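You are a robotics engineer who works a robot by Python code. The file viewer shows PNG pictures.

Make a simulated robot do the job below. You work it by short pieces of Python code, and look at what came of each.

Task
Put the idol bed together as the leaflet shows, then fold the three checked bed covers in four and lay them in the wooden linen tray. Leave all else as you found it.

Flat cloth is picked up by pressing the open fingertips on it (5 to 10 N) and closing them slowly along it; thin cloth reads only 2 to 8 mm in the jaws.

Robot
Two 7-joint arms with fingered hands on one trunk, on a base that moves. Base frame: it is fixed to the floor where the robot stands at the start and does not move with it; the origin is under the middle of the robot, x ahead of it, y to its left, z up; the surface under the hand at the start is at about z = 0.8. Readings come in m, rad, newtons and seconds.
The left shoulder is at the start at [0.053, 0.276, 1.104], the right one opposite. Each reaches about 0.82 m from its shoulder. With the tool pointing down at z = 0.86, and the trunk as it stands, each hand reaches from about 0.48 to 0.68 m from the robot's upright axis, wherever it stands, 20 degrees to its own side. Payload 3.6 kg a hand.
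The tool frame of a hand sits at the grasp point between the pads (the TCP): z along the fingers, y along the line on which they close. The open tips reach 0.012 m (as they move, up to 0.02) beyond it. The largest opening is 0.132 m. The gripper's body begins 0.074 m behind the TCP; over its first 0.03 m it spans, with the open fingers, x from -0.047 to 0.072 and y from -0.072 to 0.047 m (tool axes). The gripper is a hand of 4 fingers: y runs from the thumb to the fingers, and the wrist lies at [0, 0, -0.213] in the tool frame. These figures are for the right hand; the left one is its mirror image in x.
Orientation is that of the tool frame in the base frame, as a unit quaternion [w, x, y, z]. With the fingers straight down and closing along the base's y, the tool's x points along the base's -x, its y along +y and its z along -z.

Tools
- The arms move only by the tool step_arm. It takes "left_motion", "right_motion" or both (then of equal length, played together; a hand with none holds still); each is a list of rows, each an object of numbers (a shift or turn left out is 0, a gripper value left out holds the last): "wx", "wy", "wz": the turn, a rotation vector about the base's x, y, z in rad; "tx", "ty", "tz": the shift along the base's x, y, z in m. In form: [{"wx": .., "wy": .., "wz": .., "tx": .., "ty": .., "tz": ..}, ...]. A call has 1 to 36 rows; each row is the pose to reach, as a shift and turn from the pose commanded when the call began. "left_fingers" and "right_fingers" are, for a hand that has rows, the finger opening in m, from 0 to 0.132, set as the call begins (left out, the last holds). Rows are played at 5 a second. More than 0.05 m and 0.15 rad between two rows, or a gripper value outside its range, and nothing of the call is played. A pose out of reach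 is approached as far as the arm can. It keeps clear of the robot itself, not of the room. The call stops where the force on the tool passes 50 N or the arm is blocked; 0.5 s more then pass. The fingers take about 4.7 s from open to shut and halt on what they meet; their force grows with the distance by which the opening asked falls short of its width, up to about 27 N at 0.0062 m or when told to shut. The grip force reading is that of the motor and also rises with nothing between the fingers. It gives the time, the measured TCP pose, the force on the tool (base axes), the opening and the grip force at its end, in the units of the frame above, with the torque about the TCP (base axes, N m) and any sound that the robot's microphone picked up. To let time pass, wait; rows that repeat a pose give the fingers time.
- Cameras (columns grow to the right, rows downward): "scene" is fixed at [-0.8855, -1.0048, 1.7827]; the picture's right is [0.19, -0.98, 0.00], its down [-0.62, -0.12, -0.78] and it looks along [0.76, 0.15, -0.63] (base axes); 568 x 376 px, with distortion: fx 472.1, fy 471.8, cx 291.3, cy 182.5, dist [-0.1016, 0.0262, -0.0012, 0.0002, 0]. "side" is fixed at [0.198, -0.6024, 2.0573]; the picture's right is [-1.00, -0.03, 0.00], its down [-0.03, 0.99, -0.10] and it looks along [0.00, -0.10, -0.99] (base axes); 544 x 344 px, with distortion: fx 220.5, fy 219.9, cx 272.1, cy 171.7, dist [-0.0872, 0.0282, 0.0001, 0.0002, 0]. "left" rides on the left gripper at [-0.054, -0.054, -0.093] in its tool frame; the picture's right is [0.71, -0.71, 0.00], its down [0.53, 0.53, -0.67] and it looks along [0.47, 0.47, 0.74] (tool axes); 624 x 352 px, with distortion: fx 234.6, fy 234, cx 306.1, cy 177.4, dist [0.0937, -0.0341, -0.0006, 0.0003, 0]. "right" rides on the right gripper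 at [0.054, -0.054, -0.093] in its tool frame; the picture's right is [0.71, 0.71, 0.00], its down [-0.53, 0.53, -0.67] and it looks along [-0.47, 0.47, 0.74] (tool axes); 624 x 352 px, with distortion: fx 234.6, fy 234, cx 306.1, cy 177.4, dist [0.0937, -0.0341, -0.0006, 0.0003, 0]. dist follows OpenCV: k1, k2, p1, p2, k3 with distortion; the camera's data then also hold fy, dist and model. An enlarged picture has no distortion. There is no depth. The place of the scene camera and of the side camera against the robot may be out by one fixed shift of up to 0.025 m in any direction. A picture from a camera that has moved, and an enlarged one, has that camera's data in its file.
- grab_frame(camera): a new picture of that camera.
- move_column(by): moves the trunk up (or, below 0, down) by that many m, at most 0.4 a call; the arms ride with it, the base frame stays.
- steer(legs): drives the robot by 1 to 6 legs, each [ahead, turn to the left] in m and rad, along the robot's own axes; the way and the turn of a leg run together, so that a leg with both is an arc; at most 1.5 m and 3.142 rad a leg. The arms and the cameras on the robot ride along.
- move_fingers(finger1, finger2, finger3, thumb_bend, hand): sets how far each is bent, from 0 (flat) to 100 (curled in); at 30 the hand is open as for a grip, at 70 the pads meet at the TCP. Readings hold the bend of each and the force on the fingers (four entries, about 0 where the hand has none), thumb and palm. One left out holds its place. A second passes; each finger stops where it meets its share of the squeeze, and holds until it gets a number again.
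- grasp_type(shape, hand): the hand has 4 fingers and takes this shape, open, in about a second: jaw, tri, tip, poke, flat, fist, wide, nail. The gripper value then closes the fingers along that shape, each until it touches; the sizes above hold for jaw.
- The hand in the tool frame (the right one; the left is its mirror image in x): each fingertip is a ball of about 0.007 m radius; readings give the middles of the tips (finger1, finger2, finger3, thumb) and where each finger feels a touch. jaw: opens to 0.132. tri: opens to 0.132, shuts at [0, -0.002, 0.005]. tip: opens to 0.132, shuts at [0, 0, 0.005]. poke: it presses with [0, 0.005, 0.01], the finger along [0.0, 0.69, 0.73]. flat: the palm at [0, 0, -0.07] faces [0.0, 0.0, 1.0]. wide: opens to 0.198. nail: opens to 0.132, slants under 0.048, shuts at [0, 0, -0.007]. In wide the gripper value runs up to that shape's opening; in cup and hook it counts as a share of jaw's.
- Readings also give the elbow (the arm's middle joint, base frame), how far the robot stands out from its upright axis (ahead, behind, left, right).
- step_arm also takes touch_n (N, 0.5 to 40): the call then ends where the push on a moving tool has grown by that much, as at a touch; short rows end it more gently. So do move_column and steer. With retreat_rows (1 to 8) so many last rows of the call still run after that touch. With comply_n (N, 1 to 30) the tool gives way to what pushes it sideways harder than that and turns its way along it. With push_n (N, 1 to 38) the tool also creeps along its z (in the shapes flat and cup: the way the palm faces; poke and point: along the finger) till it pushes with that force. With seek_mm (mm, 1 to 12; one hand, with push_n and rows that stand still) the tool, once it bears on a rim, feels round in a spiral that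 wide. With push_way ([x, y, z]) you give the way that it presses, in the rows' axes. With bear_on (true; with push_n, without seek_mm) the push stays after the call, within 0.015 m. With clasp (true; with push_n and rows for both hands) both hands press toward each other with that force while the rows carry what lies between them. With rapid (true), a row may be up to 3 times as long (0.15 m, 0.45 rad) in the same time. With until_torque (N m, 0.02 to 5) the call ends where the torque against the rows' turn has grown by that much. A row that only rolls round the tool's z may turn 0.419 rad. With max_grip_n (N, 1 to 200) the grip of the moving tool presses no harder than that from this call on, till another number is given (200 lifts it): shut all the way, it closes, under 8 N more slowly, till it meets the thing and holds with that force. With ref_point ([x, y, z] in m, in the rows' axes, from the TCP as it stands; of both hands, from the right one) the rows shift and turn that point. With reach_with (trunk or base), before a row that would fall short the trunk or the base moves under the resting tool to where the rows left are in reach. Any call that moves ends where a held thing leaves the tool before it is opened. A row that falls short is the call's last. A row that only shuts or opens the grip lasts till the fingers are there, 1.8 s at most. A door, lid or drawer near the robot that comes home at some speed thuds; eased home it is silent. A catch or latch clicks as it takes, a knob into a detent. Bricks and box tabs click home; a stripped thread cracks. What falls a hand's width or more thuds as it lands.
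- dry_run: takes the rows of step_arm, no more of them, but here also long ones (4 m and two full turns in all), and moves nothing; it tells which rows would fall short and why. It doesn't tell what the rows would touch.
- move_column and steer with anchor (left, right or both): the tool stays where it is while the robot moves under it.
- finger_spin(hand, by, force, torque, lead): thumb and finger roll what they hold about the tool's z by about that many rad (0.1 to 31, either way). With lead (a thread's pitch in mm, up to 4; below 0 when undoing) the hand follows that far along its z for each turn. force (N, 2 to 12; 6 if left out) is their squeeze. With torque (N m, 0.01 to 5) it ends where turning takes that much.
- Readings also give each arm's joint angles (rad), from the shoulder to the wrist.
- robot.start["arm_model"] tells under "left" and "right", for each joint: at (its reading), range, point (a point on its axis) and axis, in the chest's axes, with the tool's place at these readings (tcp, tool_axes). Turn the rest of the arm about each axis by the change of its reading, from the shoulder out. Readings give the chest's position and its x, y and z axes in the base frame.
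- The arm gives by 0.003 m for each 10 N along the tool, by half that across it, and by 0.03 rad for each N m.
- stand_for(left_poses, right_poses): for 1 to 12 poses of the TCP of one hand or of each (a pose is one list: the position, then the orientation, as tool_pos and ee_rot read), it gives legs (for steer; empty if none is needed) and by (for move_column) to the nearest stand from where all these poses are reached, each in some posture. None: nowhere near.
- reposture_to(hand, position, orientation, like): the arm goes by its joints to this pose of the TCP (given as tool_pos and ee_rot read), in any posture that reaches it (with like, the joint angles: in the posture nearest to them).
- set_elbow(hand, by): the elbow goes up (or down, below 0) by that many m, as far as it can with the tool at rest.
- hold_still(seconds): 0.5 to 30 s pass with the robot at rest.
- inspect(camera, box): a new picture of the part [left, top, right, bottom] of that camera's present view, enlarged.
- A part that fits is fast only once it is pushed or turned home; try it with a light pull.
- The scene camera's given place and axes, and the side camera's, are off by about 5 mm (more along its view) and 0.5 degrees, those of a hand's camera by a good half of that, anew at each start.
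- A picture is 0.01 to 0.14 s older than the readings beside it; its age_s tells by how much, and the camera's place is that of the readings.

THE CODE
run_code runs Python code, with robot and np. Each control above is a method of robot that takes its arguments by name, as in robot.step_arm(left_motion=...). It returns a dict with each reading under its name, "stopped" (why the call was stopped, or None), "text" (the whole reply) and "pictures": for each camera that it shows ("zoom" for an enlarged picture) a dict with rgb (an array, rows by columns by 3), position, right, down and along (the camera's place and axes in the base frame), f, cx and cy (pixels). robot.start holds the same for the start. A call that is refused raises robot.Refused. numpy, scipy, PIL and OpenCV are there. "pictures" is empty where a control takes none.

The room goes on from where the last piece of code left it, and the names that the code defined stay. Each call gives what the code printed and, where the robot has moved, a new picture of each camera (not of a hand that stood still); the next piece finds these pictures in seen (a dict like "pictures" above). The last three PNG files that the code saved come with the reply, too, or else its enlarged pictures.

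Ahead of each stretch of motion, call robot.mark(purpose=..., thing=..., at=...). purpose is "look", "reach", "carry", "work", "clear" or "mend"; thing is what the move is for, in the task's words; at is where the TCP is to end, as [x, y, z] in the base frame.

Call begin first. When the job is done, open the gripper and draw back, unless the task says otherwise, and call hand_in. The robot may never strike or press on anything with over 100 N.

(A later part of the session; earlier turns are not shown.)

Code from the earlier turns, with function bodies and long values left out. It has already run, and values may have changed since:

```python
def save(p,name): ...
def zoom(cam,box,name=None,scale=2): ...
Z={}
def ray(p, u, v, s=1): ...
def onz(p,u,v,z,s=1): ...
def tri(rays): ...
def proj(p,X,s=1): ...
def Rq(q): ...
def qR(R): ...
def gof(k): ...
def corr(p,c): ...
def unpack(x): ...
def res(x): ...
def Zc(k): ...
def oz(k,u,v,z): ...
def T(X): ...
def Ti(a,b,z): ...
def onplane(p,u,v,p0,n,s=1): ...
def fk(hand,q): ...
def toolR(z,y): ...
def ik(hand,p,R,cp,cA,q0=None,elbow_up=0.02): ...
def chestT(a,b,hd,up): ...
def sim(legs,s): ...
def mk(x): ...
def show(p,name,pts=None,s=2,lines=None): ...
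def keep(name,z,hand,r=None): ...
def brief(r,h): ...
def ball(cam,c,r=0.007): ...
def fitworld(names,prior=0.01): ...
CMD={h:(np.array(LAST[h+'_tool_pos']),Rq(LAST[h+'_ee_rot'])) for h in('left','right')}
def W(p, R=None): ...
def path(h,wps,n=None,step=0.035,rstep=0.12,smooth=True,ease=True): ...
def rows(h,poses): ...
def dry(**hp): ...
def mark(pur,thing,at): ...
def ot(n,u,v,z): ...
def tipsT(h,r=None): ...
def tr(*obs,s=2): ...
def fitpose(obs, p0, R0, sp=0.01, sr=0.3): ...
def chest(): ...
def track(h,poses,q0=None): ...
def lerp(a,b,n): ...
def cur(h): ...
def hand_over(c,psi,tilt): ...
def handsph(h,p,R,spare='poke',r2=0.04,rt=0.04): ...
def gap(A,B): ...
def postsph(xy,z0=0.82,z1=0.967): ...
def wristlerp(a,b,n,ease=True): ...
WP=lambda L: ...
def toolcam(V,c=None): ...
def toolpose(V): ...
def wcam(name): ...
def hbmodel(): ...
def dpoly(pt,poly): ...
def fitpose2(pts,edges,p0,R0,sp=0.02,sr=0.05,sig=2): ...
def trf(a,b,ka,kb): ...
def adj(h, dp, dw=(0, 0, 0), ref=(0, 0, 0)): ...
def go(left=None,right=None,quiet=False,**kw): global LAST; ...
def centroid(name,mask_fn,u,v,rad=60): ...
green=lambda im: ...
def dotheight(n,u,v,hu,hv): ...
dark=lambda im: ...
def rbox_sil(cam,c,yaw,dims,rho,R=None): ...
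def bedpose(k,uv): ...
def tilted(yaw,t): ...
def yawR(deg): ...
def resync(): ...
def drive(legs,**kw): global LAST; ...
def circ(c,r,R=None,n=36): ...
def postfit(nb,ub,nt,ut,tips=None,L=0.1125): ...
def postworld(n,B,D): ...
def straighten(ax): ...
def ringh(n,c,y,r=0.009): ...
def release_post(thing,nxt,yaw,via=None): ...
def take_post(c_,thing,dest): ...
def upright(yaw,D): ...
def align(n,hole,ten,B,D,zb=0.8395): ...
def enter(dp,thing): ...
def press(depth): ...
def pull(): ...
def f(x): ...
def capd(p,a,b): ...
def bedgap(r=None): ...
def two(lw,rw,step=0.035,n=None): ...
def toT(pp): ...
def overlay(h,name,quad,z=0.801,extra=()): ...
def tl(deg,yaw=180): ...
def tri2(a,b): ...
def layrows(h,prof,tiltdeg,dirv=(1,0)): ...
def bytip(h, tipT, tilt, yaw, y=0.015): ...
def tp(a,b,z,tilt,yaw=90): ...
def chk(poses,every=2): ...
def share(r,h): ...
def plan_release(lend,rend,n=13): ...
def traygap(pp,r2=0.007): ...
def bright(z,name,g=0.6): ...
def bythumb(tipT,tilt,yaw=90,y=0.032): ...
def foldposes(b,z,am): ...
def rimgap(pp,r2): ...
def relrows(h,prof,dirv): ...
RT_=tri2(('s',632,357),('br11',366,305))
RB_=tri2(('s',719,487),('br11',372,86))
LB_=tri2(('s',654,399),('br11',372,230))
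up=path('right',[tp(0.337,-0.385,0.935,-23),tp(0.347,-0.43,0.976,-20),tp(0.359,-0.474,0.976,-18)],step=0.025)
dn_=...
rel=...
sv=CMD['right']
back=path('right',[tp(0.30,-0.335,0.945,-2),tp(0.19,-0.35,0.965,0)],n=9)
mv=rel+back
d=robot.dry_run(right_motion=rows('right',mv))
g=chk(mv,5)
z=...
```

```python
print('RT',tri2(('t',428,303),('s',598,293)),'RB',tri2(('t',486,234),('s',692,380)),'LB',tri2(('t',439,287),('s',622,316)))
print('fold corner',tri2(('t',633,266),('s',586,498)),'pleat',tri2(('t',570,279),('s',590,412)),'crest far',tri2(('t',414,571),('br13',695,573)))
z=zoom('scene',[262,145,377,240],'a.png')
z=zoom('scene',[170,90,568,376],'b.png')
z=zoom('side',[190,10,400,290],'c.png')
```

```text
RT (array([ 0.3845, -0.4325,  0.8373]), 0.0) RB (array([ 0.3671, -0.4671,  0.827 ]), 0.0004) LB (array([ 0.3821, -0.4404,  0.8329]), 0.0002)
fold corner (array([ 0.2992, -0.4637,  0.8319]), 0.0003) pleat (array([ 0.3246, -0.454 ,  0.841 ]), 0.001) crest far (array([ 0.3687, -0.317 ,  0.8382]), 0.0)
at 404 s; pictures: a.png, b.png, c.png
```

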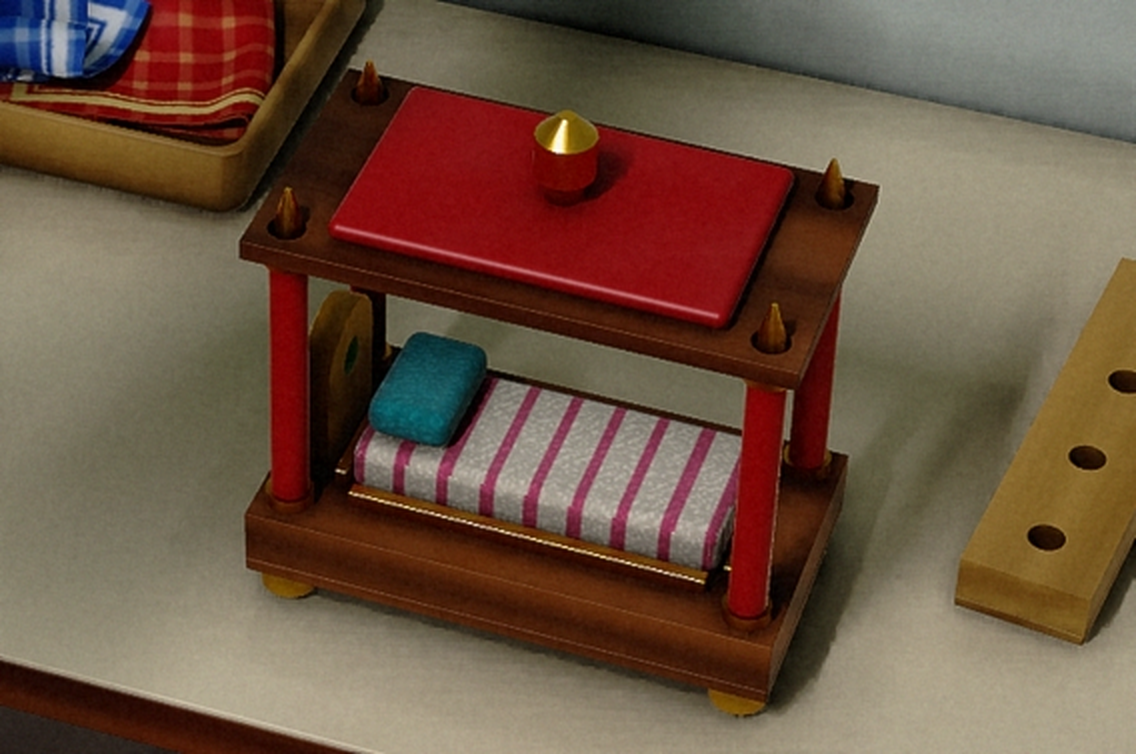

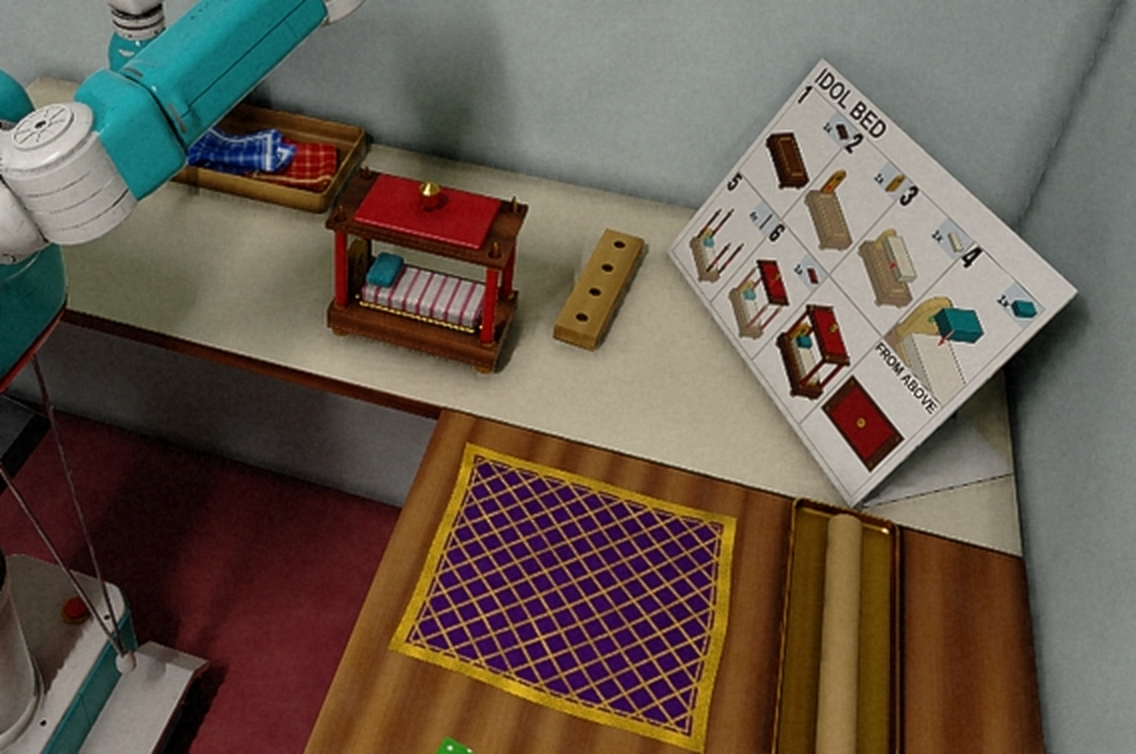

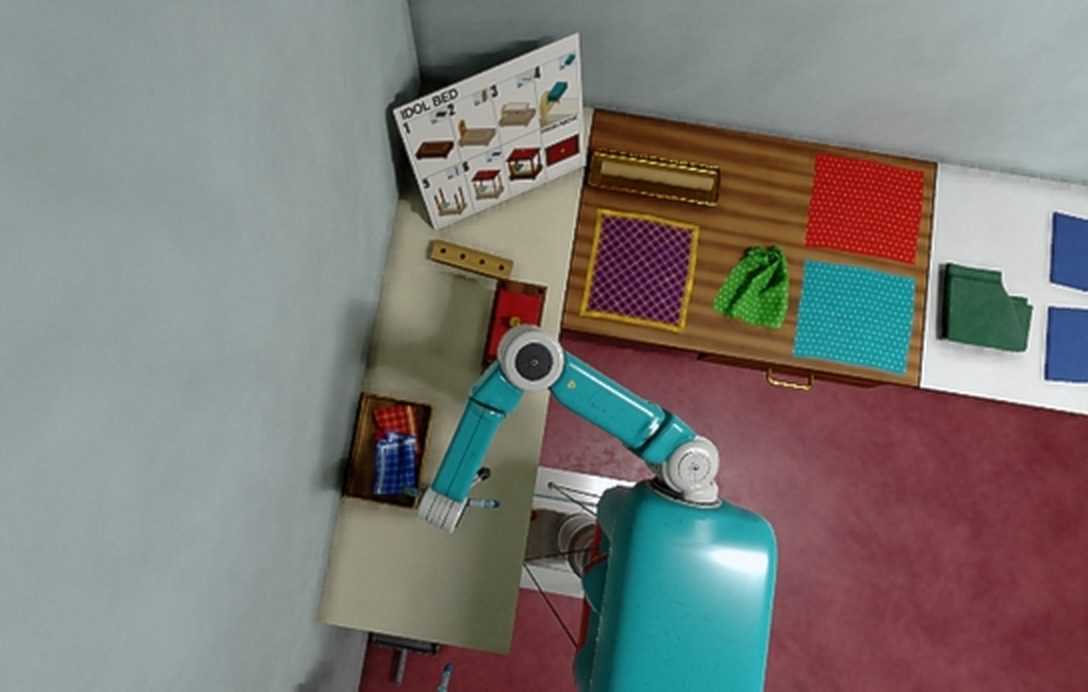

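```python
Rr=path('right',[W([0.11,-0.345,0.99],yawR(90))],n=8);L=path('left',[W([0.12,0.075,0.97],yawR(170))],n=8)
d=robot.dry_run(left_motion=rows('left',L),right_motion=rows('right',Rr));print(d['text'][:60]);g=chk(Rr,4)
if 'every row' in d['text'] and g>0.05:
    mark('clear','wooden linen tray',Rr[-1][0])
    r=go(left=L,right=Rr,left_fingers=0.07,right_fingers=0.08)
    z=zoom('side',[205,165,265,220]);Z['t']=z;bright(z,'b.png',0.75)
    z=zoom('scene',[205,112,377,240]);Z['s']=z;bright(z,'a.png',0.8)
```

```text
every row is in reach
left fingertips at the last pose, as n
[ 0.181 -0.349  0.968] 0.0 [ 0.09 -0.61  1.26] bed 0.211 wall 0.173 low 0.954
[ 0.139 -0.347  0.981] 0.0 [ 0.08 -0.62  1.27] bed 0.224 wall 0.215 low 0.967
[ 0.11  -0.345  0.99 ] 0.0 [ 0.07 -0.62  1.28] bed 0.232 wall 0.244 low 0.976
t 406.1 stopped None left T [0.1202 0.075  0.9701] F [0.4, 0.2, 0.6] Tq [-0.01, 0.05, -0.01] open 0.0693 grip 0.0 tip bend [4.0, 49.0, 10.0, 49.0] ff [0.0, 0.0, 0.0, 0.0, 0.1, 0.0] 
 tips [[-0.0973, -0.0001, -0.0107], [0.0005, 0.0403, 0.0045], [0.0913, -0.0004, -0.0053], [-0.0003, -0.0412, 0.005]] 
 q [1.346, 1.44, -1.255, 2.262, -1.468, 1.429, 0.946] elbow [-0.0326  0.3201  1.2201]
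 err [0.0002 0.     0.0001] 0.0065
t 406.1 stopped None right T [ 0.1093 -0.3454  0.9857] F [0.1, 0.2, -0.1] Tq [-0.03, -0.01, 0.0] open 0.0799 grip 0.1 tip bend [5.0, 46.0, 6.0, 46.0] ff [0.0, 0.0, 0.0, 0.0, 0.1, 0.0] 
 tips [[0.0954, -0.0002, -0.0082], [0.0005, 0.0477, 0.0044], [-0.096, -0.0006, -0.0094], [0.0003, -0.0465, 0.0049]] 
 q [1.833, 0.881, -1.592, 2.135, 1.805, -1.262, -0.028] elbow [ 0.0751 -0.6199  1.283 ]
 err [-0.0007 -0.0004 -0.0043] 0.0102
at 406 s; pictures: scene, right, left, side, b.png, a.png
```

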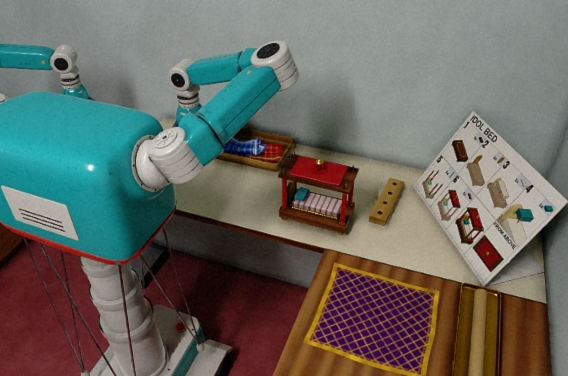

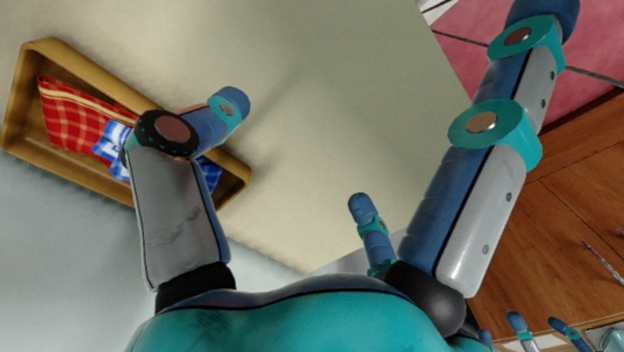

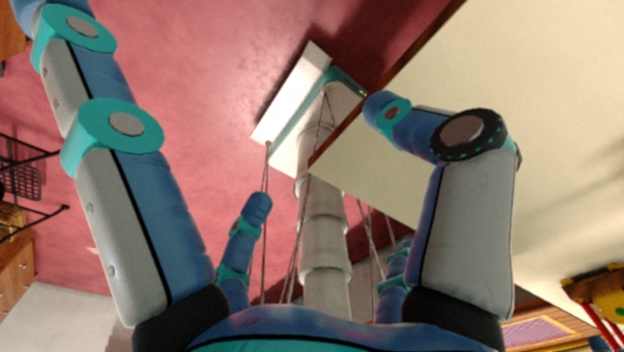

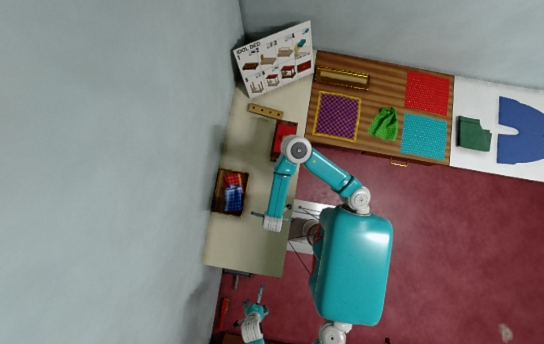

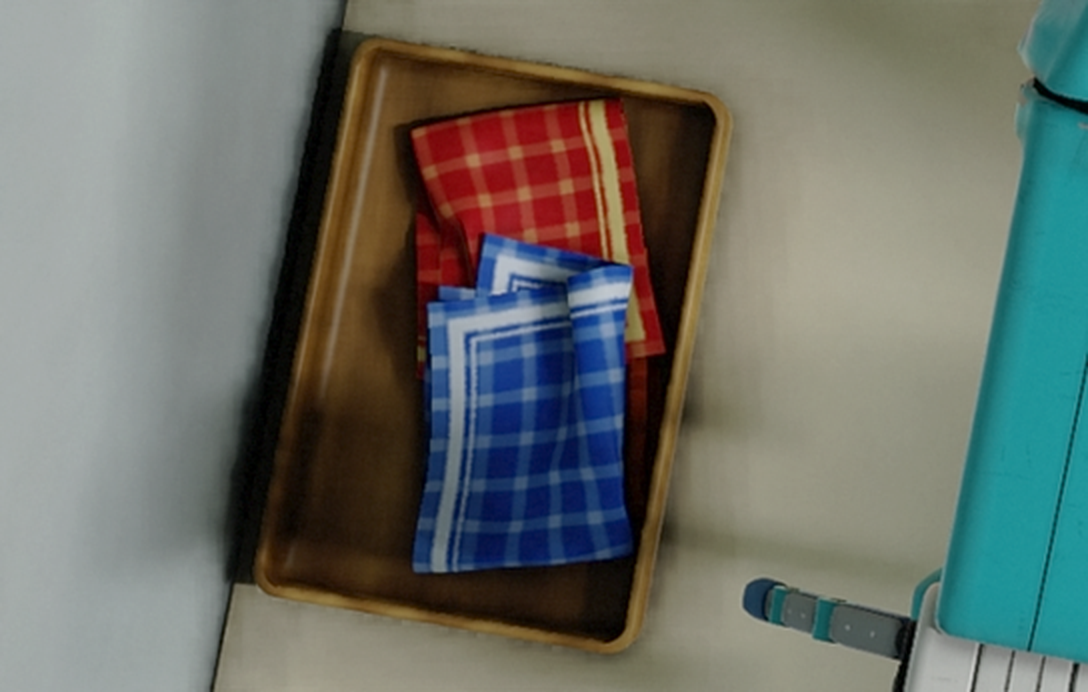

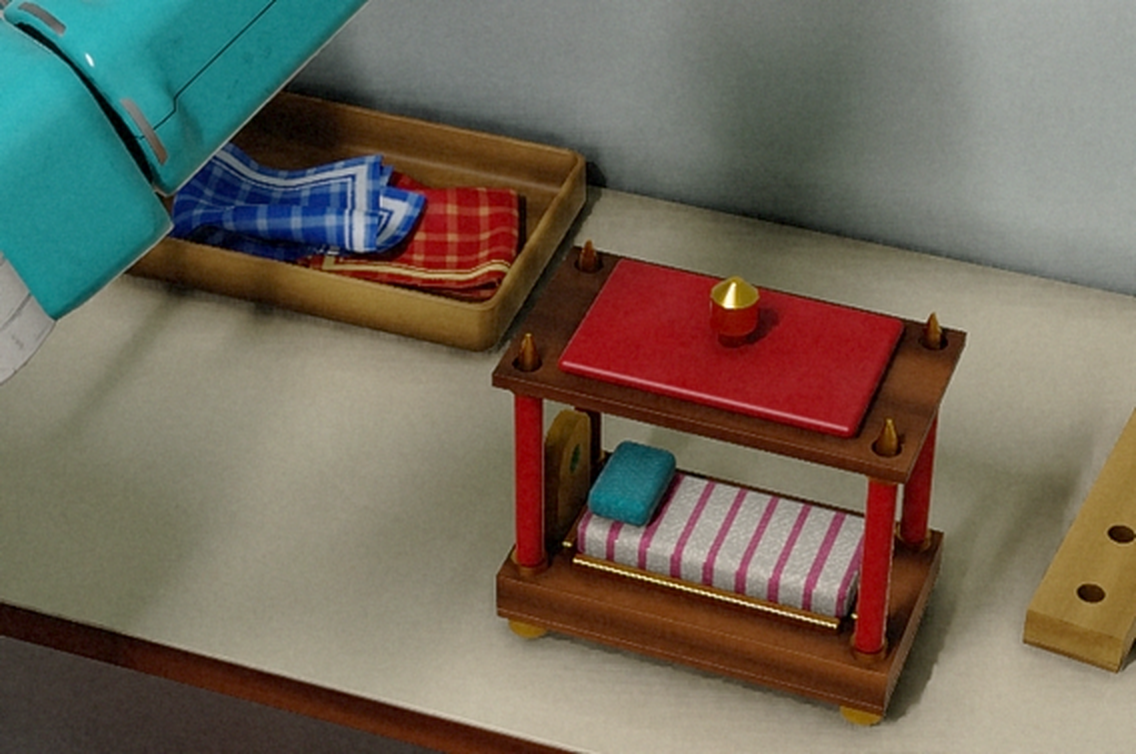

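Request:
hand_in()

```text
Handed in.
```

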